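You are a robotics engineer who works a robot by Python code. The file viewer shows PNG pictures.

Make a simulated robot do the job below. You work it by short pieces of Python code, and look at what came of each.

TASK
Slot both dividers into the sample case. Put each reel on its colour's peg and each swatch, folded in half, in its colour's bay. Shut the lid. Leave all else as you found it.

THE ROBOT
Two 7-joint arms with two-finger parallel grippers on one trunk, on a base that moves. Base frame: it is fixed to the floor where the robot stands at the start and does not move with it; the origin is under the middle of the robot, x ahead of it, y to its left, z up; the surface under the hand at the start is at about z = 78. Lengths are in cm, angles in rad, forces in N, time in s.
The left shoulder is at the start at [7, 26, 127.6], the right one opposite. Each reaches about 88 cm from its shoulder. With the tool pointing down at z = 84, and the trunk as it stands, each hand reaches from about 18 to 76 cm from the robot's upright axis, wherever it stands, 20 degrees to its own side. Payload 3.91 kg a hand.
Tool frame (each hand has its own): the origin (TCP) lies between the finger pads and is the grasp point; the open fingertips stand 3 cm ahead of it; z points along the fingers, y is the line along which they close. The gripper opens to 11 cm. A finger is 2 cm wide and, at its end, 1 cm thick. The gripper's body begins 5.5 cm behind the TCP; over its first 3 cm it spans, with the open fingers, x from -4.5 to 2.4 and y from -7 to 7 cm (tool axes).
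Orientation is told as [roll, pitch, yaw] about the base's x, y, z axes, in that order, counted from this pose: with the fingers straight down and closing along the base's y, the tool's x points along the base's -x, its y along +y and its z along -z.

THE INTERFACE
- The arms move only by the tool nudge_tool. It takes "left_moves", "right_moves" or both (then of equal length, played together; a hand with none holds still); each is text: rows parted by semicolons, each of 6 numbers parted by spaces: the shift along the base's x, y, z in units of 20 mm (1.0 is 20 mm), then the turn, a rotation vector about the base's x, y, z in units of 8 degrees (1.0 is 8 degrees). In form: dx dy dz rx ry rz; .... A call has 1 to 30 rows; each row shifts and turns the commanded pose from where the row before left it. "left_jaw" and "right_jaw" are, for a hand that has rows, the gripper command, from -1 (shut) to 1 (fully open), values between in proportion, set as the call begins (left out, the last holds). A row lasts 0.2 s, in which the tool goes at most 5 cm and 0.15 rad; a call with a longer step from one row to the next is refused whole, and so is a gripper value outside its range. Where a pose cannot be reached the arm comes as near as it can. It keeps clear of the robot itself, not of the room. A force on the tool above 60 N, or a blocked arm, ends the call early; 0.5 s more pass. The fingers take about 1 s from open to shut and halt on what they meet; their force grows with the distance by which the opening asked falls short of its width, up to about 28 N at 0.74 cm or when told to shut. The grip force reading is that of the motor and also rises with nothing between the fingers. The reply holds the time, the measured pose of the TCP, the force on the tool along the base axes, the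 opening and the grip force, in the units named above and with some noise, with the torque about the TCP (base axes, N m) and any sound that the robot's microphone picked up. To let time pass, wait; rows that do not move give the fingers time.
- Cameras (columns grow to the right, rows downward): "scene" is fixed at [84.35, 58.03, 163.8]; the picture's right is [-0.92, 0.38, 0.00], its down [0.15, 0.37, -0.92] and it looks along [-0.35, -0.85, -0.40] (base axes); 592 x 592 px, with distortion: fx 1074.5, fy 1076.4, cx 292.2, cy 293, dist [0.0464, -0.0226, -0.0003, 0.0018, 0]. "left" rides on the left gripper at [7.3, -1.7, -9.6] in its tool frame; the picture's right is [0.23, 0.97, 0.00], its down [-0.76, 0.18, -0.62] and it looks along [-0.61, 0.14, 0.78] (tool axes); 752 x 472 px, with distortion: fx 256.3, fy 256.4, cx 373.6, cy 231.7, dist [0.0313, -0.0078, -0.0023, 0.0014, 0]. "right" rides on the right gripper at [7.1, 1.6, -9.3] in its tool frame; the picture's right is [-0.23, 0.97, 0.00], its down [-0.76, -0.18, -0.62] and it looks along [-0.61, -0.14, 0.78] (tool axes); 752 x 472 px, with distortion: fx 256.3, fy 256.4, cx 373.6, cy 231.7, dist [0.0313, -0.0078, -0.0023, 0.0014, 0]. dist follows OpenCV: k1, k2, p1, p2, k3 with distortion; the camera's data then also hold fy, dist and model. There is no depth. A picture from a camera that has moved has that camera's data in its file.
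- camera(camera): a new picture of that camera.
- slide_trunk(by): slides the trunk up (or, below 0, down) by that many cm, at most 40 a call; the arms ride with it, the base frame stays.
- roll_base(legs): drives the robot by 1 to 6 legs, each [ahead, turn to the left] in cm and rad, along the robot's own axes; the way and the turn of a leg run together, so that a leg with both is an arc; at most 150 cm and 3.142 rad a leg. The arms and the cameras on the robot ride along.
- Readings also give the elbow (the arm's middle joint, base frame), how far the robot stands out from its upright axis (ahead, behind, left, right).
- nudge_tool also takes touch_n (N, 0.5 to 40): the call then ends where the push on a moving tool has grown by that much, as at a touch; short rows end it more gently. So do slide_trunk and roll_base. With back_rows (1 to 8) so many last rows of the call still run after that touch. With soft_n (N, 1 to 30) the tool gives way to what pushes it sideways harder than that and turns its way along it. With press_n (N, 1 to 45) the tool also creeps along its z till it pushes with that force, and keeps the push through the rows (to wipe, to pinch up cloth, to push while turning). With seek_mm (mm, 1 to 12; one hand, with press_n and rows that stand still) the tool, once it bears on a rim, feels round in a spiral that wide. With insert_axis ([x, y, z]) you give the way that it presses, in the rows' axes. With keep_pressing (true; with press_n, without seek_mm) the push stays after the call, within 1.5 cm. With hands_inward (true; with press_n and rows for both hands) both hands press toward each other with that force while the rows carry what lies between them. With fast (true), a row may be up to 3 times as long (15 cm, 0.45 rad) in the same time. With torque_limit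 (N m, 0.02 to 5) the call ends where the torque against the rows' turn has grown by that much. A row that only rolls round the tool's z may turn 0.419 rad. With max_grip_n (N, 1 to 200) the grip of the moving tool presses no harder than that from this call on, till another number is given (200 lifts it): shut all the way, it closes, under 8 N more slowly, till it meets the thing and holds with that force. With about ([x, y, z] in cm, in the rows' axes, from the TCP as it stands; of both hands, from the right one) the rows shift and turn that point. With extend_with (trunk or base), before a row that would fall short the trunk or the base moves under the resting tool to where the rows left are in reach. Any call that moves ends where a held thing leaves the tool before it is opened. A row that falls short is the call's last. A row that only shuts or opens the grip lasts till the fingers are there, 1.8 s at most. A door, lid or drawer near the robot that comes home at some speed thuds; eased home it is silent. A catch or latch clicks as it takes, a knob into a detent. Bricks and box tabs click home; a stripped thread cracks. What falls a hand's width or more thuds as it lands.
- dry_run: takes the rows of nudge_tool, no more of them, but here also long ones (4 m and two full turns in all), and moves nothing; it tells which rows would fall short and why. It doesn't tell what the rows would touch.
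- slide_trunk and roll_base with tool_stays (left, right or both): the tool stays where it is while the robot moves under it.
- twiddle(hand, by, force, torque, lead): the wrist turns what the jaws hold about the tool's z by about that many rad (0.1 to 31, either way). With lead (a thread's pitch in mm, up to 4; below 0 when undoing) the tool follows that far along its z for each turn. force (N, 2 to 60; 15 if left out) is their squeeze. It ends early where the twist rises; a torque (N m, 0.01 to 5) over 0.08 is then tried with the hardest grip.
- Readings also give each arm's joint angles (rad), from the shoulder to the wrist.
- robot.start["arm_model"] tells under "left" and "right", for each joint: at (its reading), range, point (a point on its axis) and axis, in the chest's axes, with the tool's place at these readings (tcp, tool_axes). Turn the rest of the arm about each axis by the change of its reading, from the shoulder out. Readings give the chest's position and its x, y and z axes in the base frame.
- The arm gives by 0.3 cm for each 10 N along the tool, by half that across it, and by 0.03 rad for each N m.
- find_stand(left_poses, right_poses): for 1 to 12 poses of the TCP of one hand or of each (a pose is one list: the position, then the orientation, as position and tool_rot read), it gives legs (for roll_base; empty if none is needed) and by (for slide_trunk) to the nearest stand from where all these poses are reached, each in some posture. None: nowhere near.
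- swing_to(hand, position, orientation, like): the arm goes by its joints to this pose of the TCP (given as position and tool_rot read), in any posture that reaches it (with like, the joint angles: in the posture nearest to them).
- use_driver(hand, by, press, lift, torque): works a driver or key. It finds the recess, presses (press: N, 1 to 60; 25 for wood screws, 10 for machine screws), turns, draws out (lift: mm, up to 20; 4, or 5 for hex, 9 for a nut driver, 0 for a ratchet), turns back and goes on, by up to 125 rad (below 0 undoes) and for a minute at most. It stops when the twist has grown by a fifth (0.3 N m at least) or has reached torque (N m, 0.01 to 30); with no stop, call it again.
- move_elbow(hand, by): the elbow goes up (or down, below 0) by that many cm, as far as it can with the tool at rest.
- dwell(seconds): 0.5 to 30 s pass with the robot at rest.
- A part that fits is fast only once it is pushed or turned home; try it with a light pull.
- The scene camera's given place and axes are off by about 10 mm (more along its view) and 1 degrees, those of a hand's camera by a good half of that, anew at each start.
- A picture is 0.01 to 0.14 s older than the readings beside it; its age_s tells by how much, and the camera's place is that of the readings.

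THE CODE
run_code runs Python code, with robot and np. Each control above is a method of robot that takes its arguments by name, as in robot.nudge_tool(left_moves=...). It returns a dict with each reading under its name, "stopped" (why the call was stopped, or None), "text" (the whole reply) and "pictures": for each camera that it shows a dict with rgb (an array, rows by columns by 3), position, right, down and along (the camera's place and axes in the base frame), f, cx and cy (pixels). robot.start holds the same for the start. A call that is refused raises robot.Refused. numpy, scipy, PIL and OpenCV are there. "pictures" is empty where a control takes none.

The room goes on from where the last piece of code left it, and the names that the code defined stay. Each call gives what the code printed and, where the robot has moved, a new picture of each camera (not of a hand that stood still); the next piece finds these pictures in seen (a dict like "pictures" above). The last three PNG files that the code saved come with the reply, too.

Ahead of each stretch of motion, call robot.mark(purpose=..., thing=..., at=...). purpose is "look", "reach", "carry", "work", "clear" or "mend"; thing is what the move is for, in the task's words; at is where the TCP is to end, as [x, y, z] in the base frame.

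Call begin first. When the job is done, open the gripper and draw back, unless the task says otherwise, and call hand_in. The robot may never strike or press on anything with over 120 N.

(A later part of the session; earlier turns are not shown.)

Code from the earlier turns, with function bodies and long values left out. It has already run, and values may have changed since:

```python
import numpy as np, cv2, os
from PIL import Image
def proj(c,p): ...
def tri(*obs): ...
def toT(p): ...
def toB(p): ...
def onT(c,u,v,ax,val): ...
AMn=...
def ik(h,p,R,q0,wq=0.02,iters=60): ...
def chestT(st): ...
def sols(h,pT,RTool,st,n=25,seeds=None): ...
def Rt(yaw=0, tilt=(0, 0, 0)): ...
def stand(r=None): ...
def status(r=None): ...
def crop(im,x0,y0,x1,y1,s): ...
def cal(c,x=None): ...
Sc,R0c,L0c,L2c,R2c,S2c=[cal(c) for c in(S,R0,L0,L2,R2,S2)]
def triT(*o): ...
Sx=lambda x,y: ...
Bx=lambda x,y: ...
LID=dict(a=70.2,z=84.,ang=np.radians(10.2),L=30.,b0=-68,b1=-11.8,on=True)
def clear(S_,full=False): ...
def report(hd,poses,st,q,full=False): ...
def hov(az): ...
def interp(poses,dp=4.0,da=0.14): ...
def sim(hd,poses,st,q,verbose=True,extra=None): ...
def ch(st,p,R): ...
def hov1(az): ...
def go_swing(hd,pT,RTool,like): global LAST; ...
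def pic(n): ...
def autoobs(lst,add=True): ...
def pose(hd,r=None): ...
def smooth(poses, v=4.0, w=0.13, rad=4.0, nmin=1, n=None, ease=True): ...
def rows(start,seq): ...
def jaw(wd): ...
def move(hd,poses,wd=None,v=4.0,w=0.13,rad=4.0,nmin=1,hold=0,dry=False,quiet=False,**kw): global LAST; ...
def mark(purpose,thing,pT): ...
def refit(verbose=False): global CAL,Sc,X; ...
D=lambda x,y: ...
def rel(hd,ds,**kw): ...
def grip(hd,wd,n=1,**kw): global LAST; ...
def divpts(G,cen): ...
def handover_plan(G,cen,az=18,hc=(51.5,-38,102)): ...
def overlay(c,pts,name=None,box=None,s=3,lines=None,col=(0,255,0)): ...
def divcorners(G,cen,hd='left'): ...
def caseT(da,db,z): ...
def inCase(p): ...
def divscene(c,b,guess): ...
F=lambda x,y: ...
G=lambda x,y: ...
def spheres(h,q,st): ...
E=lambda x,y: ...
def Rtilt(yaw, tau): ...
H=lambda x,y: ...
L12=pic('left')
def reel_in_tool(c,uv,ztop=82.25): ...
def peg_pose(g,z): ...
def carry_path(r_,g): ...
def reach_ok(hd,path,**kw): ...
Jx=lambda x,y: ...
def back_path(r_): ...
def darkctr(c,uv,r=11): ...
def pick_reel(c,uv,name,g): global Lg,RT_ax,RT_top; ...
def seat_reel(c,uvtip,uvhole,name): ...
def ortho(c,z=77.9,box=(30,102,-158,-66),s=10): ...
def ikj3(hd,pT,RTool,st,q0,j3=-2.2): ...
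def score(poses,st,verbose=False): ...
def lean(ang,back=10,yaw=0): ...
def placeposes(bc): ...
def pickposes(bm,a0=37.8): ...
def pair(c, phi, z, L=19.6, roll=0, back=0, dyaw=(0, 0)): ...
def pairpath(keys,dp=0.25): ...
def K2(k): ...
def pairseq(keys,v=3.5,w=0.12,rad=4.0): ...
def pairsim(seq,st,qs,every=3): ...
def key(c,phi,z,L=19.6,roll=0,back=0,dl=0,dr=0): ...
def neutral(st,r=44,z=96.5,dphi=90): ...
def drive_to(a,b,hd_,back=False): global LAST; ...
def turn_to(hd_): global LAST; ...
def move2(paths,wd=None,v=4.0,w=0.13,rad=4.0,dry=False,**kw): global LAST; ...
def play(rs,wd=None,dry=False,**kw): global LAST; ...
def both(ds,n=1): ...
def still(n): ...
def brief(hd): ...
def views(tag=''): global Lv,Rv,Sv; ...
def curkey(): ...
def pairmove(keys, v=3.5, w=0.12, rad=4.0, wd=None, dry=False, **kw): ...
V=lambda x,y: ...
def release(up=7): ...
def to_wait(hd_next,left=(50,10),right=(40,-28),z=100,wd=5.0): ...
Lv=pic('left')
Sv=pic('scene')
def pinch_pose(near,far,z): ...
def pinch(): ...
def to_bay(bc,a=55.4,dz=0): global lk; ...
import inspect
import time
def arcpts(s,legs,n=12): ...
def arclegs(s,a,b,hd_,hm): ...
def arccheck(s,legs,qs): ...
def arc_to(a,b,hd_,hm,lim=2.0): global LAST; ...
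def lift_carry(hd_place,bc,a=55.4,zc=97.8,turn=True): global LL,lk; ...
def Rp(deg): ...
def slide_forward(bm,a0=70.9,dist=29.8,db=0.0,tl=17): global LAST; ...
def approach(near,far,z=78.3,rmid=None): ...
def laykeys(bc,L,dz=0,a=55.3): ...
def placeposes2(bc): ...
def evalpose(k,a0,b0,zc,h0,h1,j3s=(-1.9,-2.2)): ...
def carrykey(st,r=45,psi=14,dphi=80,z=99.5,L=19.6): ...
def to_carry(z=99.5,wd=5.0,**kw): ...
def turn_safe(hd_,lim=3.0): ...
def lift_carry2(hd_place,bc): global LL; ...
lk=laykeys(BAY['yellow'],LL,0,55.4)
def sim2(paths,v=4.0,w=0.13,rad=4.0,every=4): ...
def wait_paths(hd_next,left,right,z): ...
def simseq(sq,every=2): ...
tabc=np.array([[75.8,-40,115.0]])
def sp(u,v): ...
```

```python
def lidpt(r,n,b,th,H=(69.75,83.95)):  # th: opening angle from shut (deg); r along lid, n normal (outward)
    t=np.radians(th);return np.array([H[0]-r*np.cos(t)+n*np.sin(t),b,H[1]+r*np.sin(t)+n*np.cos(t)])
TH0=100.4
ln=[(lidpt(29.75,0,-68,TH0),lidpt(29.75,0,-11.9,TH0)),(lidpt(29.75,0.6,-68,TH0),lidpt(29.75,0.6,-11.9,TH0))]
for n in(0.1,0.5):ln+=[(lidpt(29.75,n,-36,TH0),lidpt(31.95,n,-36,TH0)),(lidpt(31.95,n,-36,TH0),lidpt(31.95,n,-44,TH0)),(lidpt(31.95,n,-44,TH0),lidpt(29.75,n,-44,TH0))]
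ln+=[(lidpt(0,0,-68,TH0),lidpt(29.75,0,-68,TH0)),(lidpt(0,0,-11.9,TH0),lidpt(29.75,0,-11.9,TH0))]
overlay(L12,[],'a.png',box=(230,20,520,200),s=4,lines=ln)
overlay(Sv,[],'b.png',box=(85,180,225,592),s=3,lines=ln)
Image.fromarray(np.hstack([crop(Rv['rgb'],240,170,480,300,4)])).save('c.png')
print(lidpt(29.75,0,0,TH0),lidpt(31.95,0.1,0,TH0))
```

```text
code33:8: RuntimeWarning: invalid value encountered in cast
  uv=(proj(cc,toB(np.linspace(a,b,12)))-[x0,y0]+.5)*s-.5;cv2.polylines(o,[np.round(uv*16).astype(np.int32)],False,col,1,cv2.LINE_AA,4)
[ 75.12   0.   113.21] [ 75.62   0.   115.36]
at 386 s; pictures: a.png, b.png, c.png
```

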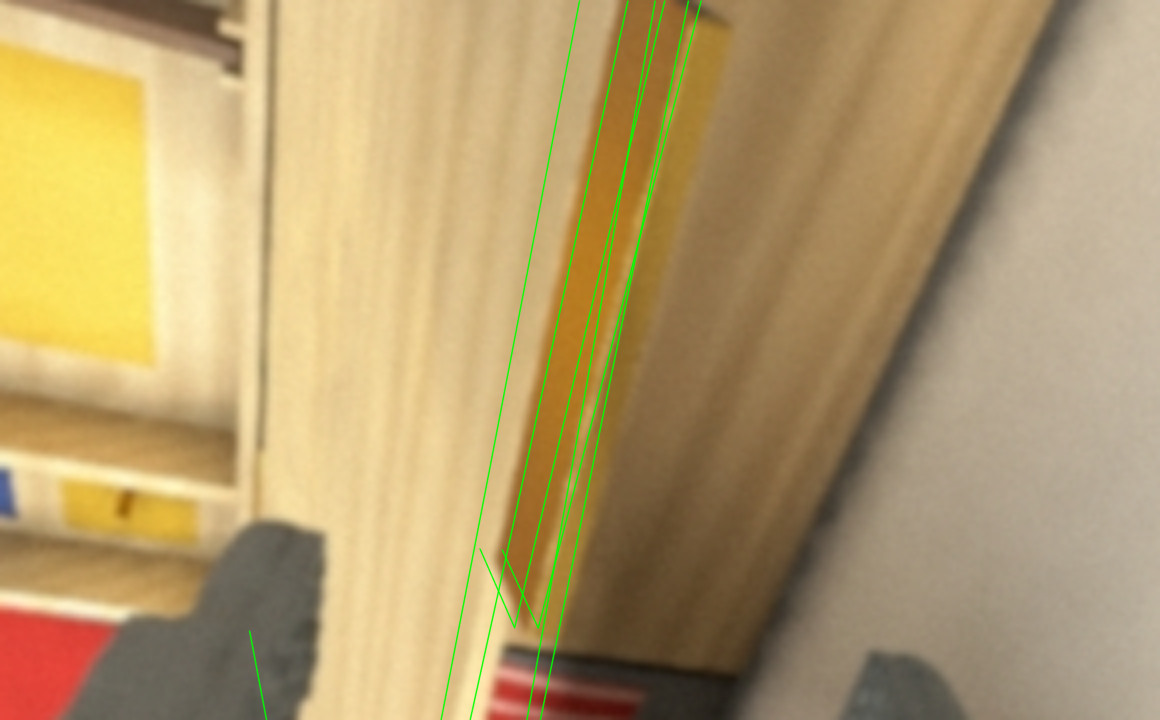

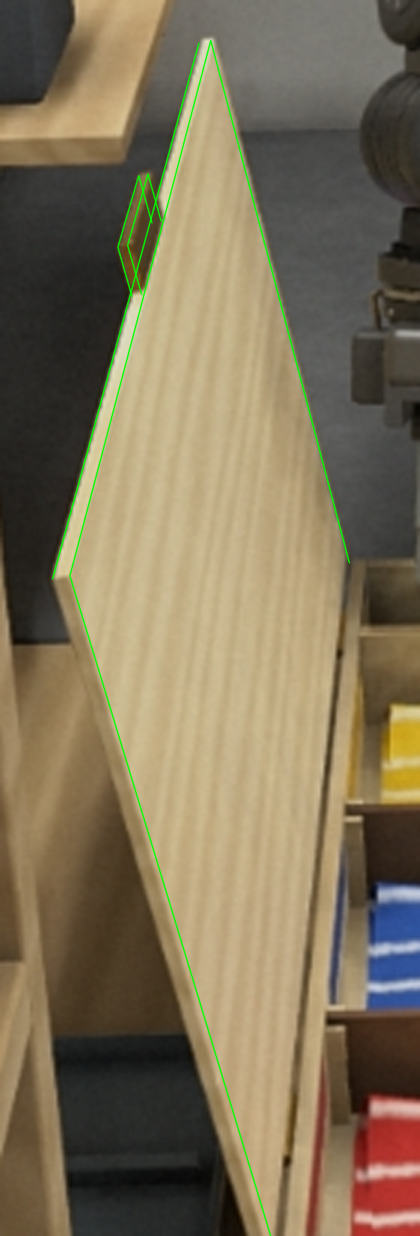

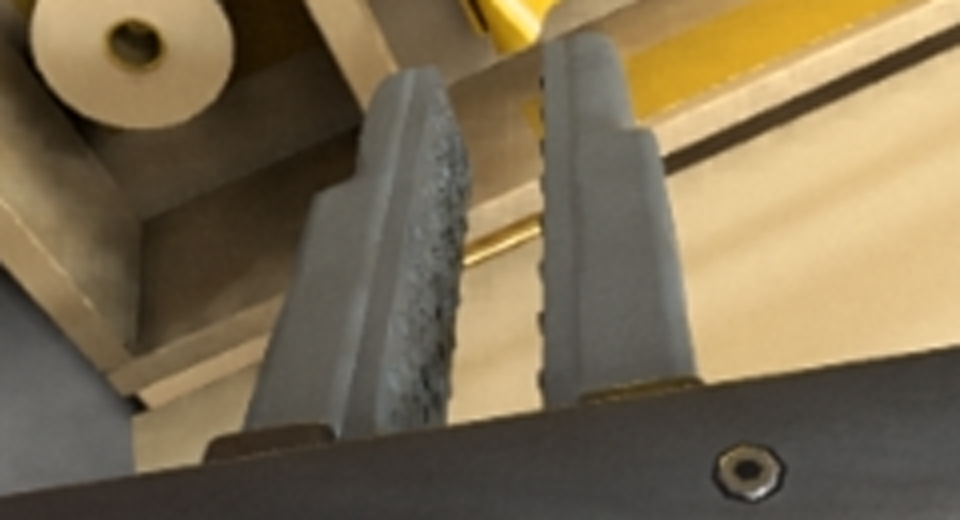

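```python
HG=np.array([70.05,0,84.12]);THO=100.7
def lidpose(th,psi,sy,lam,b=-40,rt=30.55):
    t=np.radians(th);er=np.array([-np.cos(t),0,np.sin(t)]);tip=HG+er*rt+[0,b,0]
    t2=np.radians(th+lam);er2=np.array([-np.cos(t2),0,np.sin(t2)]);en2=np.array([np.sin(t2),0,np.cos(t2)])
    z=-(np.cos(np.radians(psi))*er2+np.sin(np.radians(psi))*np.array([0,1,0]));y=sy*en2;x=np.cross(y,z);R=np.c_[x,y,z]
    return tip-3*z,R
def lamf(th,l0=15):return l0*(1-2*th/THO)
def lideval(hd,st,psi,sy,l0=15,verbose=False,j3=-2.2):
    Rc,tc=chestT(st);rngs=AMn[hd]['rng'];p,R=lidpose(THO,psi,sy,lamf(THO,l0));best=None
    for j7 in(-1.5,1.5):
        q,m=ikj3(hd,p,R,st,[2.0,0.2,-2.2,1.0,-0.9,0.6,j7],j3)
        if best is None or m>best[1]:best=(q,m)
    q,m=best
    if m<0:return None
    mm=9;cl=99;sd=99;LID['on']=False
    for th in np.linspace(THO,0,11):
        p,R=lidpose(th,psi,sy,lamf(th,l0));q,ok=ik(hd,Rc.T@(p-tc),Rc.T@R,q)
        if not ok:LID['on']=True;return None
        mar=np.minimum(q-rngs[:,0],rngs[:,1]-q);mar[3]=min(mar[3],q[3]-0.45);mar[2]+=0.2;mm=min(mm,mar.min());S_=spheres(hd,q,st)
        c_=clear(S_[:15]);cl=min(cl,c_[0]);sd=min(sd,(np.linalg.norm(S_[7:,:2]-st[:2],axis=1)-S_[7:,3]).min())
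        if verbose:print(round(th),p,q,S_[6,:3],clear(S_,True))
    LID['on']=True
    return round(mm,2),cl,round(sd,1)
t0=time.time();res=[]
for hd in('right','left'):
  for a0 in(-8,4):
    for b0 in(-80,-65,-50,-35):
      for h in((15,35,55) if hd=='right' else(-30,-10,10,30)):
        for zc in(118,128):
          for psi in(-25,0,30,55):
            for sy in(1,-1):
                r=lideval(hd,np.array([a0,b0,np.radians(h),zc]),psi,sy)
                if r and r[1]>2 and r[2]>17:res.append((r,hd,a0,b0,h,zc,psi,sy))
res.sort(key=lambda x:-x[0][0]);print(len(res),time.time()-t0)
for r in res[:45]:print(r)
```

```text
5 9.909231662750244
((0.12, 6.1, 40.3), 'left', 4, -65, -10, 128, 55, 1)
((0.09, 6.1, 31.9), 'left', -8, -35, -30, 128, 55, 1)
((0.04, 6.1, 21.2), 'left', 4, -35, -10, 128, 55, 1)
((0.02, 6.1, 39.6), 'left', -8, -50, -30, 128, 55, 1)
((0.0, 6.1, 30.2), 'left', 4, -50, 10, 128, 55, 1)
at 386 s; pictures: none, as the robot has not moved
```

```python
t0=time.time();res=[]
for hd in('right','left'):
  for a0 in(-6,5):
    for b0 in(-90,-78,-65,-50):
      for h in((15,30,45,60) if hd=='right' else(-30,-10,10,30)):
        for zc in(132,141):
          for psi in(-40,-20,0,25,50):
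            for sy in(1,-1):
                r=lideval(hd,np.array([a0,b0,np.radians(h),zc]),psi,sy,18)
                if r and r[1]>1 and r[2]>17:res.append((r,hd,a0,b0,h,zc,psi,sy))
res.sort(key=lambda x:-x[0][0]);print(len(res),time.time()-t0)
for r in res[:60]:print(r)
```

```text
12 15.136594772338867
((0.22, 7.3, 28.6), 'left', 5, -50, 10, 132, 50, 1)
((0.19, 7.3, 28.6), 'left', 5, -50, -10, 141, 50, 1)
((0.11, 7.3, 28.6), 'left', 5, -50, 10, 141, 50, 1)
((0.04, 7.3, 38.8), 'left', 5, -65, -10, 132, 50, 1)
((0.02, 7.3, 36.3), 'left', -6, -50, -30, 132, 50, 1)
((0.02, 11.1, 25.4), 'left', -6, -50, -30, 141, 25, 1)
((0.02, 7.3, 36.3), 'left', -6, -50, -30, 141, 50, 1)
((0.02, 6.3, 33.6), 'left', 5, -78, -10, 141, 0, 1)
((0.02, 11.1, 44.3), 'left', 5, -78, -10, 141, 25, 1)
((0.02, 11.1, 32.2), 'left', 5, -65, -10, 141, 25, 1)
((0.02, 7.3, 38.8), 'left', 5, -65, -10, 141, 50, 1)
((0.02, 7.3, 28.6), 'left', 5, -50, -30, 141, 50, 1)
at 386 s; pictures: none, as the robot has not moved
```

```python
print(lideval('left',np.array([5,-50,np.radians(10),132]),50,1,18,True))
print(lideval('left',np.array([5,-65,np.radians(-10),132]),50,1,18,True))
print(lideval('left',np.array([5,-78,np.radians(-10),141]),25,1,18,True))
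for st in([5,-65,np.radians(30),138],[5,-78,np.radians(45),138]):
  for psi in(0,-20,25):
    for sy in(1,-1):
        p,R=lidpose(THO,psi,sy,-18)
        print(st,psi,sy,[ikj3('right',p,R,np.array(st),[2.0,0.2,-2.2,1.0,-0.9,0.6,j7]) for j7 in(-1.5,)])
```

```text
101 [ 75.48 -37.7  116.05] [ 1.71  0.07 -2.2   0.71 -0.12  1.06  1.33] [ 44.52 -16.27 135.54] {}
91 [ 69.93 -37.7  116.54] [ 1.83  0.27 -2.19  1.24 -0.11  0.69  1.27] [ 41.75  -9.17 139.92] {}
81 [ 64.37 -37.7  116.07] [ 1.89  0.4  -2.21  1.58 -0.08  0.41  1.19] [ 39.25  -4.95 141.65] {}
70 [ 58.98 -37.7  114.64] [ 1.91  0.49 -2.24  1.85 -0.03  0.15  1.07] [ 37.36  -1.99 141.69] {}
60 [ 53.91 -37.7  112.3 ] [ 1.87  0.56 -2.28  2.07  0.03 -0.09  0.9 ] [ 36.23   0.22 139.89] {}
50 [ 49.33 -37.7  109.13] [ 1.75  0.61 -2.32  2.22  0.14 -0.31  0.64] [ 35.55   2.01 135.73] {}
40 [ 45.35 -37.7  105.21] [ 1.54  0.66 -2.33  2.3   0.31 -0.44  0.27] [ 34.25   3.49 129.04] {}
30 [ 42.12 -37.7  100.66] [ 1.28  0.7  -2.32  2.29  0.51 -0.45 -0.13] [ 31.54   4.13 121.39] {}
20 [ 39.71 -37.7   95.63] [ 1.05  0.7  -2.3   2.2   0.68 -0.35 -0.43] [ 28.43   3.54 115.1 ] {}
10 [ 38.22 -37.7   90.26] [ 0.87  0.66 -2.29  2.02  0.81 -0.19 -0.59] [ 25.98   1.9  110.38] {'case': (3.4, 18)}
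0 [ 37.67 -37.7   84.72] [ 0.73  0.59 -2.27  1.78  0.92 -0.03 -0.63] [ 24.09  -0.69 106.35] {'table': (2.8, 18), 'case': (1.3, 18)}
(0.22, 7.3, 28.6)
101 [ 75.48 -37.7  116.05] [ 1.89  0.89 -2.2   1.17 -0.5   0.98  0.9 ] [ 45.84 -17.43 138.29] {}
91 [ 69.93 -37.7  116.54] [ 1.98  1.09 -2.18  1.53 -0.51  0.73  0.87] [ 40.55 -11.93 138.19] {}
81 [ 64.37 -37.7  116.07] [ 2.04  1.27 -2.18  1.81 -0.51  0.53  0.81] [ 35.43  -8.03 136.61] {}
70 [ 58.98 -37.7  114.64] [ 2.06  1.43 -2.2   2.04 -0.51  0.36  0.71] [ 30.38  -5.32 134.01] {}
60 [ 53.91 -37.7  112.3 ] [ 2.04  1.59 -2.24  2.22 -0.46  0.21  0.56] [ 25.35  -3.68 131.05] {}
50 [ 49.33 -37.7  109.13] [ 1.96  1.72 -2.33  2.33 -0.35  0.11  0.34] [ 20.65  -2.98 128.71] {}
40 [ 45.35 -37.7  105.21] [ 1.89  1.79 -2.53  2.37 -0.13  0.06  0.03] [ 17.5   -2.88 127.51] {}
30 [ 42.12 -37.7  100.66] [ 1.35  1.6  -2.54  2.32  0.44  0.1  -0.29] [ 23.11  -3.29 129.35] {}
20 [ 39.71 -37.7   95.63] [ 0.97  1.37 -2.54  2.2   0.9   0.17 -0.47] [ 28.81  -5.43 124.67] {}
10 [ 38.22 -37.7   90.26] [ 0.73  1.15 -2.54  1.98  1.24  0.22 -0.51] [ 31.57  -8.83 117.69] {'case': (3.4, 18)}
0 [ 37.67 -37.7   84.72] [ 0.52  0.98 -2.44  1.68  1.43  0.23 -0.45] [ 30.78 -12.23 111.22] {'table': (2.8, 18), 'case': (1.3, 18)}
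(0.04, 7.3, 38.8)
101 [ 75.38 -38.73 116.84] [ 1.81  0.85 -2.2   0.94 -0.98  0.76  0.42] [ 47.21 -31.85 145.52] {}
91 [ 69.74 -38.73 117.31] [ 1.86  1.13 -2.04  1.41 -0.96  0.44  0.51] [ 40.04 -24.1  144.86] {}
81 [ 64.1  -38.73 116.81] [ 1.87  1.35 -2.01  1.74 -0.9   0.23  0.54] [ 33.41 -19.68 143.01] {}
70 [ 58.63 -38.73 115.34] [ 1.85  1.54 -2.02  1.98 -0.8   0.07  0.51] [ 26.95 -17.09 140.78] {}
60 [ 53.48 -38.73 112.96] [ 1.79  1.71 -2.08  2.15 -0.64 -0.07  0.37] [ 20.68 -15.89 138.9 ] {}
50 [ 48.82 -38.73 109.74] [ 1.73  1.85 -2.26  2.24 -0.36 -0.16  0.13] [ 15.41 -15.74 137.8 ] {}
40 [ 44.78 -38.73 105.76] [ 1.62  1.86 -2.54  2.23  0.1  -0.15 -0.17] [ 14.13 -15.78 137.97] {}
30 [ 41.49 -38.73 101.14] [ 0.95  1.51 -2.53  2.12  0.93 -0.09 -0.34] [ 24.81 -16.81 136.51] {}
20 [ 39.04 -38.73  96.04] [ 0.63  1.23 -2.54  1.9   1.4  -0.08 -0.37] [ 28.7  -20.07 128.02] {}
10 [ 37.5  -38.73  90.59] [ 0.19  1.1  -2.09  1.6   1.45 -0.   -0.34] [ 24.26 -21.89 121.58] {}
0 [ 36.91 -38.73  84.96] [-0.06  0.91 -1.76  1.2   1.44  0.12 -0.22] [ 19.23 -25.73 115.33] {'table': (6.2, 15), 'case': (7.4, 18)}
(0.02, 11.1, 44.3)
[5, -65, 0.5235987755982988, 138] 0 1 [(array([ 1.68, -0.23, -2.2 ,  0.2 , -1.44,  0.62, -2.15]), -1)]
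[5, -65, 0.5235987755982988, 138] 0 -1 [(array([ 1.78, -0.08, -2.2 ,  0.63, -1.26,  0.58,  1.3 ]), -1)]
[5, -65, 0.5235987755982988, 138] -20 1 [(array([ 1.85,  0.19, -2.2 ,  1.04, -0.79,  0.43, -1.6 ]), 0.5866656999092197)]
[5, -65, 0.5235987755982988, 138] -20 -1 [(array([ 1.85,  0.19, -2.2 ,  1.04, -0.79,  0.43,  1.55]), 0.5873540385929559)]
[5, -65, 0.5235987755982988, 138] 25 1 [(array([ 1.64, -0.35, -2.2 ,  0.2 , -2.02,  0.58, -2.35]), -1)]
[5, -65, 0.5235987755982988, 138] 25 -1 [(array([ 1.67, -0.3 , -2.2 ,  0.32, -1.87,  0.48,  0.93]), -1)]
[5, -78, 0.7853981633974483, 138] 0 1 [(array([ 1.68, -0.09, -2.2 ,  0.2 , -1.43,  0.64, -2.01]), -1)]
[5, -78, 0.7853981633974483, 138] 0 -1 [(array([ 1.67, -0.11, -2.2 ,  0.15, -1.45,  0.65, -5.19]), -1)]
[5, -78, 0.7853981633974483, 138] -20 1 [(array([ 1.81,  0.26, -2.2 ,  0.88, -0.87,  0.43, -1.56]), 0.43112288558465844)]
[5, -78, 0.7853981633974483, 138] -20 -1 [(array([ 1.81,  0.26, -2.2 ,  0.88, -0.87,  0.43, -4.7 ]), -1.702075853219613)]
[5, -78, 0.7853981633974483, 138] 25 1 [(array([ 1.65, -0.21, -2.2 ,  0.2 , -2.  ,  0.68, -2.25]), -1)]
[5, -78, 0.7853981633974483, 138] 25 -1 [(array([ 1.95,  0.07, -2.2 ,  0.89, -0.82,  1.4 , -3.4 ]), -1)]
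at 386 s; pictures: none, as the robot has not moved
```

```python
t0=time.time();res=[]
for a0 in(2,6):
    for b0 in(-60,-54,-48,-42):
      for h in(-15,-5,5,15,25):
        for zc in(126,131,136):
          for psi in(38,45):
                r=lideval('left',np.array([a0,b0,np.radians(h),zc]),psi,1,18)
                if r and r[1]>1 and r[2]>17:res.append((r,a0,b0,h,zc,psi))
res.sort(key=lambda x:-x[0][0]);print(len(res),time.time()-t0)
for r in res[:40]:print(r)
```

```text
60 3.3739700317382812
((0.2, 8.2, 36.2), 2, -60, -5, 136, 45)
((0.2, 8.2, 33.4), 6, -60, 5, 136, 45)
((0.2, 8.2, 20.2), 6, -42, 5, 136, 45)
((0.18, 8.2, 23.2), 2, -42, -5, 136, 45)
((0.17, 8.2, 27.2), 2, -48, 5, 131, 45)
((0.16, 8.2, 29.2), 6, -54, 5, 136, 45)
((0.16, 8.2, 24.6), 6, -48, 5, 136, 45)
((0.16, 9.3, 17.5), 6, -42, 5, 136, 38)
((0.15, 8.2, 31.8), 2, -54, -5, 136, 45)
((0.15, 8.2, 31.8), 2, -54, 5, 131, 45)
((0.15, 8.2, 27.2), 2, -48, -5, 136, 45)
((0.14, 9.3, 20.2), 2, -42, -5, 136, 38)
((0.13, 8.2, 27.2), 2, -48, 5, 136, 45)
((0.13, 9.3, 32.0), 6, -60, 5, 136, 38)
((0.12, 9.3, 34.1), 2, -60, -5, 136, 38)
((0.11, 8.2, 31.8), 2, -54, 5, 136, 45)
((0.11, 8.2, 33.4), 6, -60, -5, 136, 45)
((0.11, 9.3, 22.0), 6, -48, 5, 136, 38)
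((0.1, 8.2, 36.2), 2, -60, -5, 131, 45)
((0.1, 8.2, 23.2), 2, -42, 5, 131, 45)
((0.1, 8.2, 33.4), 6, -60, 5, 131, 45)
((0.1, 9.3, 26.9), 6, -54, 5, 136, 38)
((0.1, 8.2, 20.2), 6, -42, 5, 131, 45)
((0.09, 9.3, 29.1), 2, -54, -5, 136, 38)
((0.09, 9.3, 24.6), 2, -48, -5, 136, 38)
((0.08, 8.2, 23.2), 2, -42, -5, 131, 45)
((0.08, 8.2, 23.2), 2, -42, 5, 126, 45)
((0.08, 8.2, 20.2), 6, -42, -5, 136, 45)
((0.07, 8.2, 31.8), 2, -54, 5, 126, 45)
((0.07, 8.2, 27.2), 2, -48, 5, 126, 45)
((0.07, 9.3, 24.6), 2, -48, 5, 131, 38)
((0.07, 9.3, 24.6), 2, -48, 5, 136, 38)
((0.07, 8.2, 24.6), 6, -48, 15, 131, 45)
((0.07, 9.3, 17.5), 6, -42, 5, 131, 38)
((0.06, 9.3, 29.1), 2, -54, 5, 136, 38)
((0.06, 8.2, 23.2), 2, -42, -15, 136, 45)
((0.06, 8.2, 29.2), 6, -54, -5, 136, 45)
((0.06, 8.2, 29.2), 6, -54, 5, 131, 45)
((0.06, 8.2, 24.6), 6, -48, 5, 131, 45)
((0.06, 8.2, 24.6), 6, -48, 15, 126, 45)
at 386 s; pictures: none, as the robot has not moved
```

```python
THING="lid"
SF=np.array([4,-58,np.radians(3),135.5])
print(lideval('left',SF,45,1,18,True))
pg,Rg=lidpose(THO,45,1,-18)
mark("reach",THING,pg)
LAST=robot.slide_trunk(by=float(135.5-stand()[3]));status()
RcF,tcF=chestT(SF);st=stand();Rc,tc=chestT(st)
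pL=Rc@np.array([49,20,-15.0])+tc;RL=Rc@RcF.T@Rg
pR=Rc@np.array([36,-27,-30.0])+tc;RR=Rc@Rt(260)
paths={'left':[(pL,RL)],'right':[(pR,RR)]}
print(pL,pR);md,worst=sim2(paths,v=4.5,w=0.14,every=2)
```

```text
101 [ 75.45 -37.88 116.24] [ 1.74  0.35 -2.2   0.86 -0.35  1.    1.07] [ 45.18 -19.03 139.66] {}
91 [ 69.88 -37.88 116.73] [ 1.82  0.56 -2.14  1.33 -0.35  0.66  1.02] [ 41.39 -11.89 141.98] {}
81 [ 64.31 -37.88 116.25] [ 1.85  0.72 -2.14  1.66 -0.32  0.39  0.98] [ 37.88  -7.19 142.22] {}
70 [ 58.89 -37.88 114.81] [ 1.84  0.84 -2.17  1.93 -0.26  0.15  0.88] [ 34.83  -3.82 141.17] {}
60 [ 53.81 -37.88 112.46] [ 1.78  0.94 -2.2   2.13 -0.17 -0.07  0.72] [ 32.27  -1.34 138.82] {}
50 [ 49.2  -37.88 109.28] [ 1.64  1.02 -2.24  2.26 -0.02 -0.25  0.46] [ 30.02   0.39 135.09] {}
40 [ 45.21 -37.88 105.34] [ 1.41  1.06 -2.25  2.31  0.23 -0.34  0.1 ] [ 27.88   1.23 130.2 ] {}
30 [ 41.96 -37.88 100.78] [ 1.14  1.05 -2.26  2.28  0.51 -0.31 -0.25] [ 26.09   0.89 124.88] {}
20 [ 39.55 -37.88  95.73] [ 0.9   0.99 -2.25  2.15  0.74 -0.19 -0.49] [ 24.79  -0.57 119.79] {}
10 [ 38.04 -37.88  90.34] [ 0.72  0.89 -2.24  1.95  0.91 -0.04 -0.58] [ 23.72  -2.97 114.97] {'case': (4.6, 18)}
0 [ 37.48 -37.88  84.78] [ 0.57  0.77 -2.19  1.66  1.05  0.09 -0.57] [ 22.42  -6.32 110.26] {'table': (3.2, 18), 'case': (2.6, 18)}
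(0.2, 8.2, 33.4)
t 389.2 stopped None stand [  6.87 -92.95  43.83 135.42]
left T [ 45.04 -59.5  107.98] z [ 0.06  0.27 -0.96] y [0.   0.96 0.27] F [ 0.05 -0.41  0.6 ] w 1.48 g 0.1 
    q [ 1.83 -0.23 -2.02  1.54 -1.27  0.07  2.54] elb [ 27.09 -52.95 143.5 ] (25.9, 'lid', 16)
right T [ 64.61 -59.64 107.83] z [ 0.05  0.28 -0.96] y [0.08 0.96 0.28] F [ 0.34  0.23 -0.5 ] w 1.48 g 0.0 
    q [ 1.87  0.29 -2.29  1.46 -0.72  0.19 -2.62] elb [ 61.65 -88.24 144.4 ] (6.6, 'lid', 16)
[ 28.36 -44.59 120.42] [ 51.53 -87.5  105.42]
0  ok [ 1.85 -0.15 -2.    1.64 -1.24  0.02  2.52] ok [ 1.88  0.32 -2.29  1.53 -0.74  0.16 -2.55] 5.1
2  ok [ 1.89  0.13 -1.96  1.93 -1.09 -0.12  2.33] ok [ 1.91  0.41 -2.26  1.77 -0.83  0.04 -2.28] 10.4
4  ok [ 1.9   0.45 -1.93  2.09 -0.91 -0.13  1.97] ok [ 1.93  0.49 -2.26  2.   -0.9  -0.04 -1.97] 18.8
6  ok [ 1.89  0.74 -1.9   2.12 -0.76  0.05  1.56] ok [ 1.94  0.55 -2.28  2.21 -0.95 -0.1  -1.67] 28.6
8  ok [ 1.88  0.94 -1.89  2.05 -0.68  0.34  1.22] ok [ 1.95  0.61 -2.32  2.38 -0.98 -0.15 -1.4 ] 38.3
9  ok [ 1.88  0.98 -1.89  2.03 -0.67  0.42  1.15] ok [ 1.95  0.63 -2.33  2.42 -0.99 -0.17 -1.34] 40.0
{('right', 'lid'): (7.3, 16, 0), ('right', 'wshelf'): (5.5, 6, 9)} arm-arm 5.1
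at 389 s; pictures: scene, right, left
```

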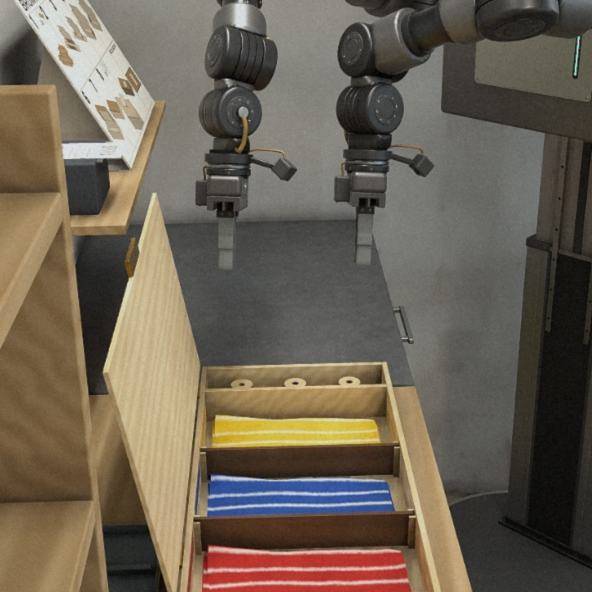

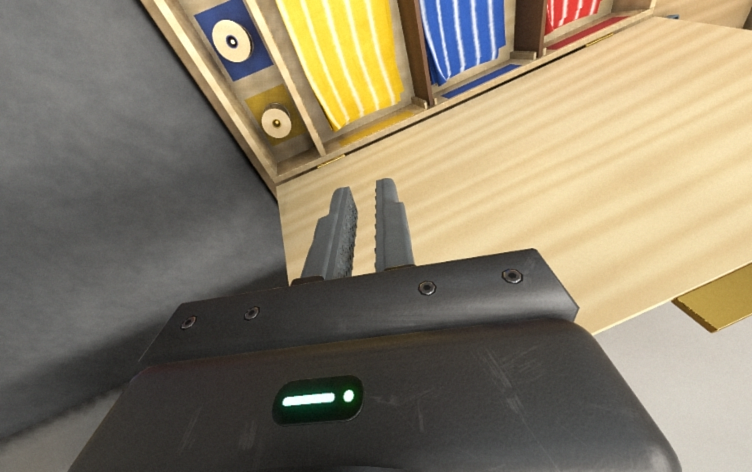

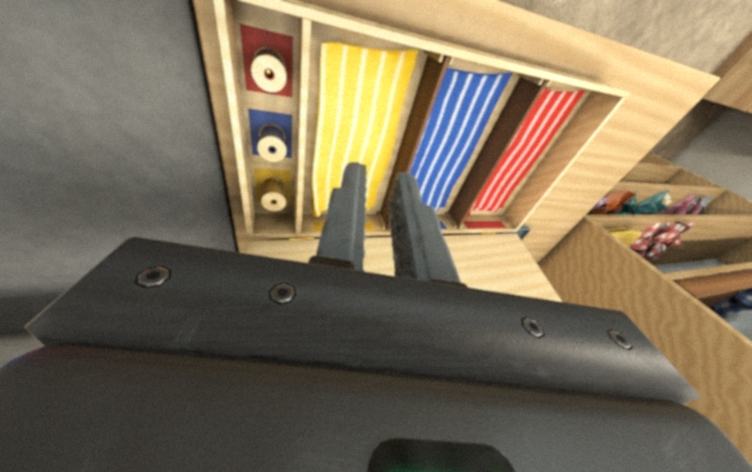

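```python
Rold=Rv;Lold=Lv;views()
Image.fromarray(np.vstack([crop(Rv['rgb'],640,250,752,350,10),crop(Rv['rgb'],260,140,372,210,10)])).save('a.png')
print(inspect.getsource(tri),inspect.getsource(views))
```

```text
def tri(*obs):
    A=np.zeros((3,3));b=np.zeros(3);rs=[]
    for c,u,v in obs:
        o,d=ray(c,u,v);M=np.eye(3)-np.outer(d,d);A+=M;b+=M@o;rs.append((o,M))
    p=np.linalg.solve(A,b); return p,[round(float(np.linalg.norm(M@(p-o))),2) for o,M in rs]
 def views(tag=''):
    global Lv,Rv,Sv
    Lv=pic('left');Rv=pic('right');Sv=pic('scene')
at 389 s; pictures: a.png
```

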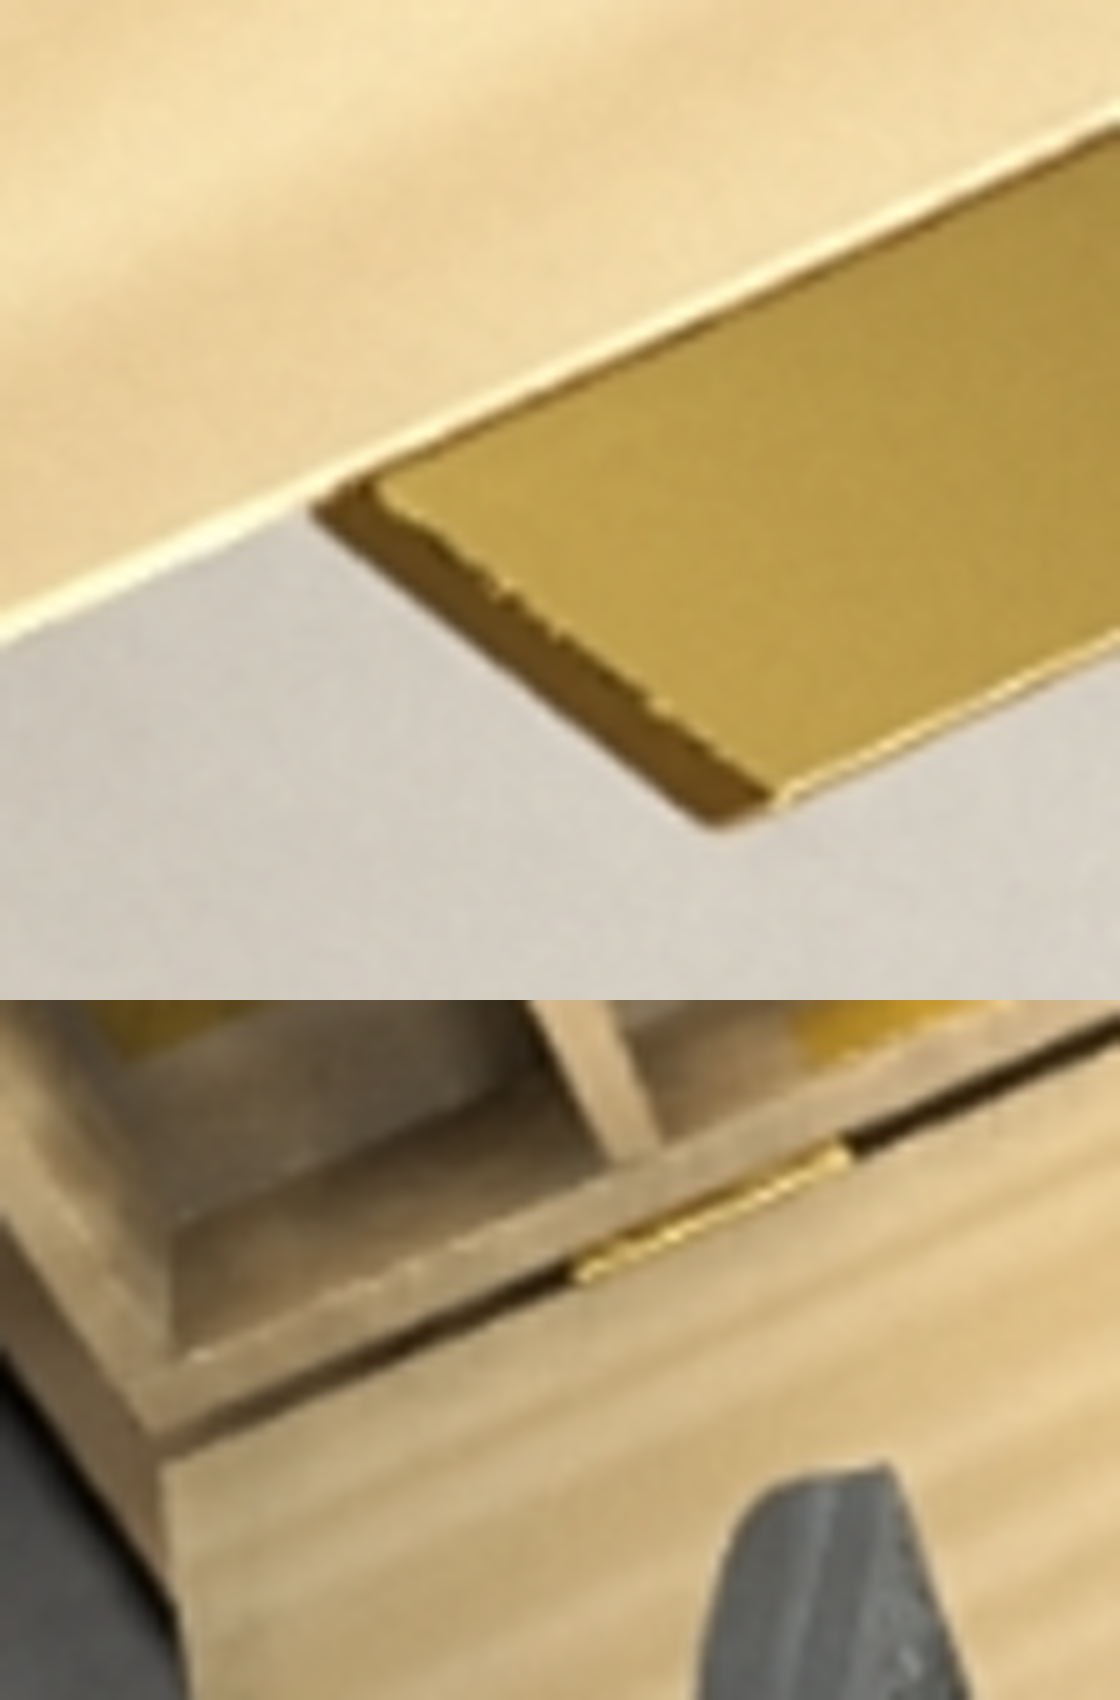

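```python
f1=lambda u,v:(640+(u+.5)/10-.5,250+(v+.5)/10-.5)
f2=lambda u,v:(260+(u+.5)/10-.5,140+(v-1000+.5)/10-.5)
f3=lambda u,v:(240+(u+.5)/4-.5,170+(v+.5)/4-.5)
cR=cal(Rv);cO=cal(Rold)
print('tip in',triT((cR,*f1(778,805)),(Sc,*sp(251,288))),'tip out',triT((cR,*f1(712,832)),(Sc,*sp(234,288))))
print('base in',onT(cR,*f1(372,478),1,-44),'tip in',onT(cR,*f1(778,805),1,-44))
print('lid corner',triT((cR,*f2(160,1468)),(cO,*f3(135,415)),(Sc,*sp(577,925))))
print('wall corner',triT((cR,*f2(155,1438)),(cO,*f3(128,397))))
for uv in((575,1278),(850,1150)):print('pin',[onT(cR,*f2(*uv),2,z) for z in(83.9,84.2)])
print('pin old',[onT(cO,*f3(500,243),2,z) for z in(83.9,84.2)])
```

```text
tip in (array([ 75.54, -44.22, 115.36]), [0.06, 0.06]) tip out (array([ 75.97, -44.29, 115.31]), [0.02, 0.02])
base in [ 75.37 -44.   113.29] tip in [ 75.85 -44.   115.37]
lid corner (array([ 69.91, -68.34,  84.22]), [0.05, 0.06, 0.02])
wall corner (array([ 69.66, -68.31,  83.85]), [0.01, 0.01])
pin [array([ 69.95, -62.24,  83.9 ]), array([ 69.84, -62.22,  84.2 ])]
pin [array([ 69.88, -58.08,  83.9 ]), array([ 69.77, -58.09,  84.2 ])]
pin old [array([ 69.97, -59.82,  83.9 ]), array([ 69.74, -59.81,  84.2 ])]
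at 389 s; pictures: none, as the robot has not moved
```

```python
HG=np.array([69.9,0,83.9]);THO=100.1
def lidpose(th,psi=45,sy=1,lam=None,b=-40.0,rt=30.75,n=0.3):
    if lam is None:lam=lamf(th,17)
    t=np.radians(th);er=np.array([-np.cos(t),0,np.sin(t)]);en=np.array([np.sin(t),0,np.cos(t)]);tip=HG+er*rt+en*n+[0,b,0]
    t2=np.radians(th+lam);er2=np.array([-np.cos(t2),0,np.sin(t2)]);en2=np.array([np.sin(t2),0,np.cos(t2)])
    z=-(np.cos(np.radians(psi))*er2+np.sin(np.radians(psi))*np.array([0,1,0]));y=sy*en2;x=np.cross(y,z);R=np.c_[x,y,z]
    return tip-3*z,R
pg,Rg=lidpose(THO)
st=stand();Rc,tc=chestT(st)
pL=Rc@np.array([50,19,-15.0])+tc;RL=Rc@RcF.T@Rg
pR=Rc@np.array([36,-21,-26.0])+tc;RR=Rc@Rt(270)
paths={'left':[(pL,RL)],'right':[(pR,RR)]}
md,worst=sim2(paths,v=4.5,w=0.14,every=9)
move2(paths,wd=2.2,v=4.5,w=0.14)
s=stand();qs={hd:LAST[hd+'_joint angles'] for hd in('left','right')}
d=SF[:2]-s[:2];az=np.arctan2(d[1],d[0]);legs=[[0,float(az-s[2])],[float(np.linalg.norm(d)),0],[0,float(SF[2]-az)]]
arccheck(s,legs,qs)
assert min(clear(spheres(hd,np.array(qs[hd]),st))[0] for st in arcpts(s,legs,30) for hd in qs)>4
LAST=robot.roll_base(legs=legs);status()
```

```text
0  ok [ 1.85 -0.15 -2.    1.64 -1.23  0.02  2.52] ok [ 1.89  0.31 -2.28  1.53 -0.74  0.16 -2.56] 4.8
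9  ok [ 1.88  0.94 -1.89  1.99 -0.66  0.43  1.16] ok [ 2.02  0.45 -2.22  2.45 -0.99 -0.05 -1.29] 33.3
{('right', 'lid'): (7.6, 16, 0)} arm-arm 4.8
left t 392.5 T [ 29.71 -44.74 120.51] z [ 0.53 -0.47 -0.71] F [0.02 0.22 0.7 ] w 2.18 g 0.0 q [ 1.87  0.94 -1.87  2.   -0.68  0.41  1.16] elb [ -8.77 -32.05 141.9 ] (41.0, 'case', 18)  []
right t 392.5 T [ 47.26 -83.15 109.52] z [ 0.  0. -1.] F [ 0.5   0.08 -0.3 ] w 2.18 g 0.1 q [ 1.98  0.47 -2.14  2.45 -1.06 -0.04 -1.28] elb [ 63.77 -95.03 147.8 ] (7.8, 'wshelf', 6)  
legs [[0, 0.8853331974473685], [35.08000280383886, 0], [0, -1.5979743064257292]] amax 6.8 amin 4.0 end [  4.   -58.     0.05 135.53] {('right', 'wshelf'): (7.8, 6, 44)}
t 398.8 stopped stopped in leg 1: the robot was blocked (the scanner: something stands in the base's way); the commanded pose is now the measured one stand [  6.78 -92.97  80.81 135.53]
left T [ -3.89 -40.64 120.48] z [ 0.7  -0.06 -0.71] y [0.21 0.97 0.12] F [-0.26  0.12  0.7 ] w 2.18 g 0.2 
    q [ 1.86  0.94 -1.87  2.   -0.68  0.41  1.16] elb [-42.31 -53.65 141.9 ] (62.1, 'case', 17)
right T [ 33.23 -60.8  109.56] z [ 0.  0. -1.] y [0.16 0.99 0.  ] F [ 0.12  0.26 -0.6 ] w 2.18 g 0.0 
    q [ 1.98  0.47 -2.14  2.46 -1.06 -0.04 -1.28] elb [ 53.61 -60.38 147.8 ] (18.0, 'wshelf', 6)
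at 399 s; pictures: scene, right, left
```

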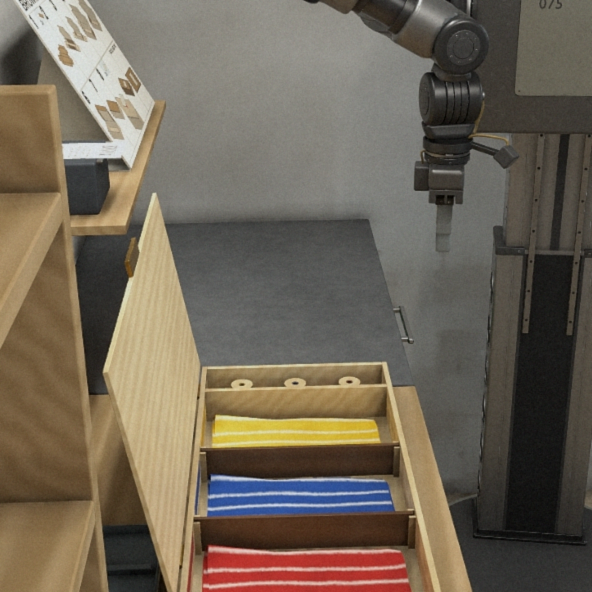

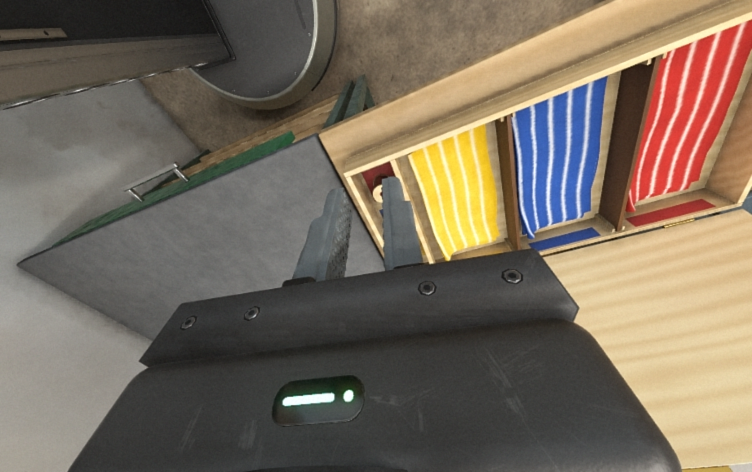

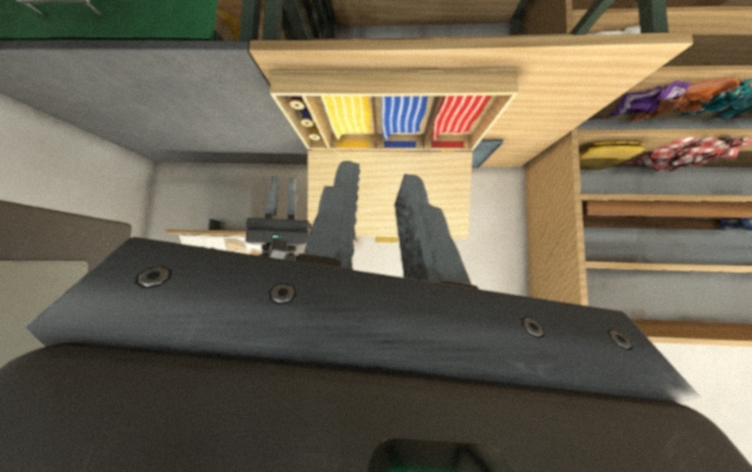

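```python
print(LAST['text'])
views()
Image.fromarray(crop(Rv['rgb'],100,0,420,230,4)).save('a.png')
Image.fromarray(np.hstack([np.asarray(ortho(Rv,z,(0,60,-150,-50),6)) for z in(0,15)])).save('b.png')
```

```text
t: 398.8
left_position: [-17.96, -36.66, 120.48]
left_tool_rot: [0.173, -0.77, -0.693]
left_ft_force: [-0.2, 0.2, 0.7]
left_torque: [0.0, 0.04, 0.0]
left_grip_width: 2.18
left_grasp_force: 0.2
left_joint angles: [1.864, 0.935, -1.866, 1.995, -0.681, 0.414, 1.159]
left_elbow: [-58.5, -35.3, 141.9]
right_position: [9.68, -68.61, 109.56]
right_tool_rot: [0.0, 0.0, -0.517]
right_ft_force: [0.2, 0.2, -0.6]
right_torque: [-0.01, 0.03, 0.0]
right_grip_width: 2.18
right_grasp_force: 0.0
right_joint angles: [1.979, 0.475, -2.14, 2.456, -1.059, -0.042, -1.279]
right_elbow: [28.9, -75.4, 147.8]
trunk travel left (down, up): [-86.5, 7.5]
robot x, y, heading: [-26.01, -89.31, 1.053]
stands out: [56.0, 28.0, 62.0, 49.0]
chest position: [-26.41, -89.4, 135.53]
chest axes: [[0.4973, 0.8676, -0.0002], [-0.8676, 0.4973, 0.0], [0.0001, 0.0002, 1.0]]
stops so far: 2
stopped in leg 1: the robot was blocked (the scanner: something stands in the base's way); the commanded pose is now the measured one
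at 399 s; pictures: a.png, b.png
```

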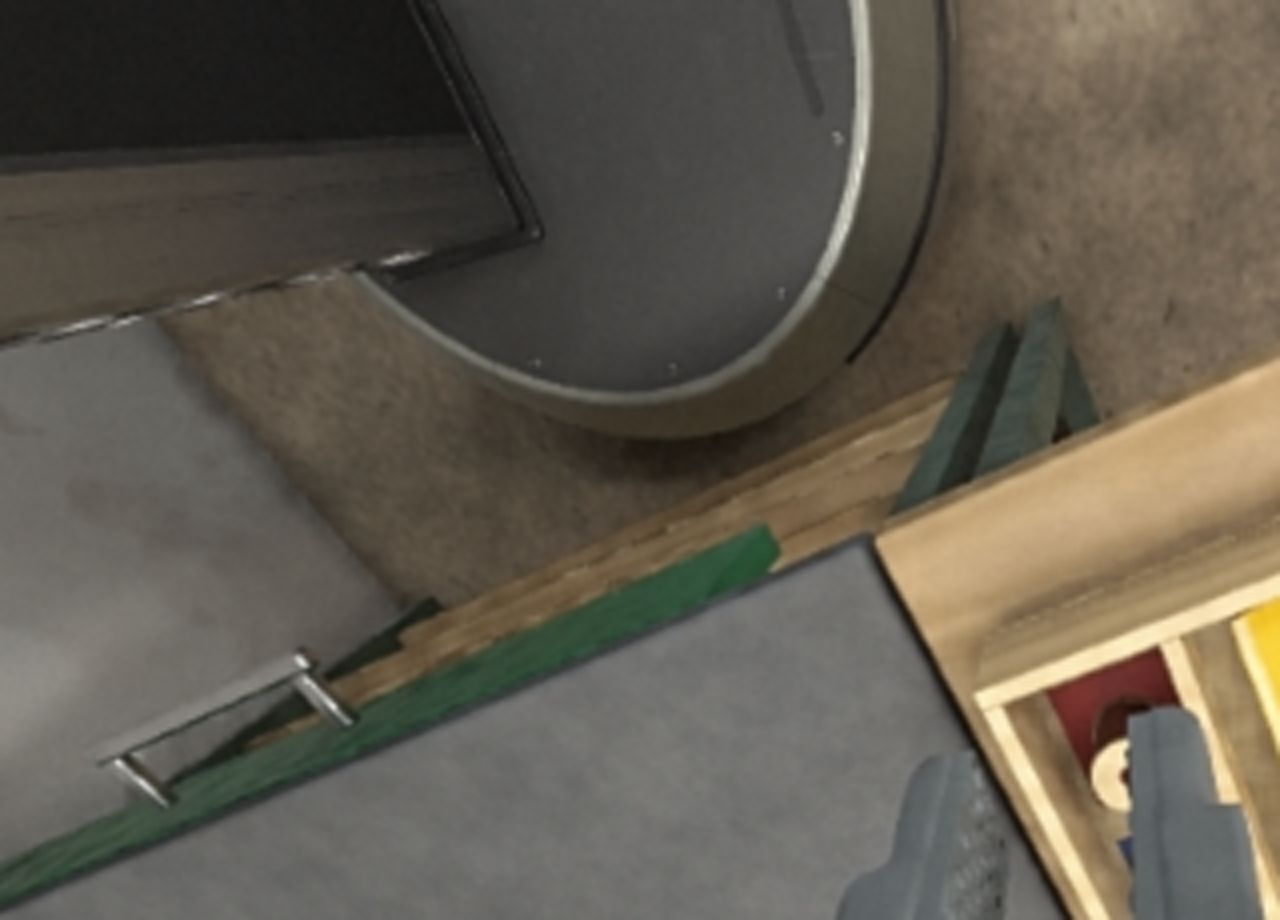

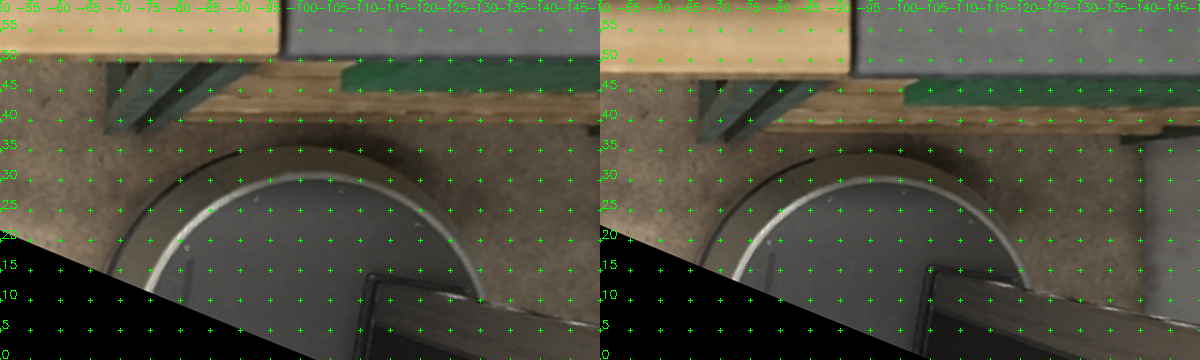

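```python
SF=np.array([3.0,-58,np.radians(3),135.5])
s=stand();qs={hd:LAST[hd+'_joint angles'] for hd in('left','right')}
l1=[-12.0,float(np.radians(-35))];s1=arcpts(s,[l1],50)[-1]
d=SF[:2]-s1[:2];az=np.arctan2(d[1],d[0]);legs=[l1,[0,float(az-s1[2])],[float(np.linalg.norm(d)),0],[0,float(SF[2]-az)]]
print(s1,lideval('left',SF,45,1,17));arccheck(s,legs,qs)
assert min(clear(spheres(hd,np.array(qs[hd]),st))[0] for st in arcpts(s,legs,30) for hd in qs)>4
mark("reach",THING,pg)
LAST=robot.roll_base(legs=legs);status()
```

```text
[   1.47 -103.53    0.8   135.53] (0.22, 8.4, 33.8)
legs [[-12.0, -0.6108652381980153], [0, 0.7377428988768872], [45.553521082858545, 0], [0, -1.4848581330709407]] amax 6.8 amin 1.5 end [  3.   -58.     0.05 135.53] {}
t 409.0 stopped None stand [  1.93 -58.8    4.27 135.53]
left T [ 50.32 -36.27 120.52] z [ 0.1  -0.7  -0.71] y [0.99 0.02 0.12] F [0.18 0.39 0.5 ] w 2.18 g 0.0 
    q [ 1.86  0.94 -1.86  2.   -0.68  0.41  1.16] elb [ 28.75  -2.   141.8 ] (23.1, 'lid', 17)
right T [ 39.38 -77.02 109.53] z [ 0. -0. -1.] y [ 1.    0.08 -0.  ] F [ 0.26 -0.12 -0.3 ] w 2.18 g 0.0 
    q [ 1.98  0.47 -2.14  2.45 -1.06 -0.04 -1.28] elb [ 44.56 -96.81 147.7 ] (27.0, 'wshelf', 6)
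at 409 s; pictures: scene, right, left
```

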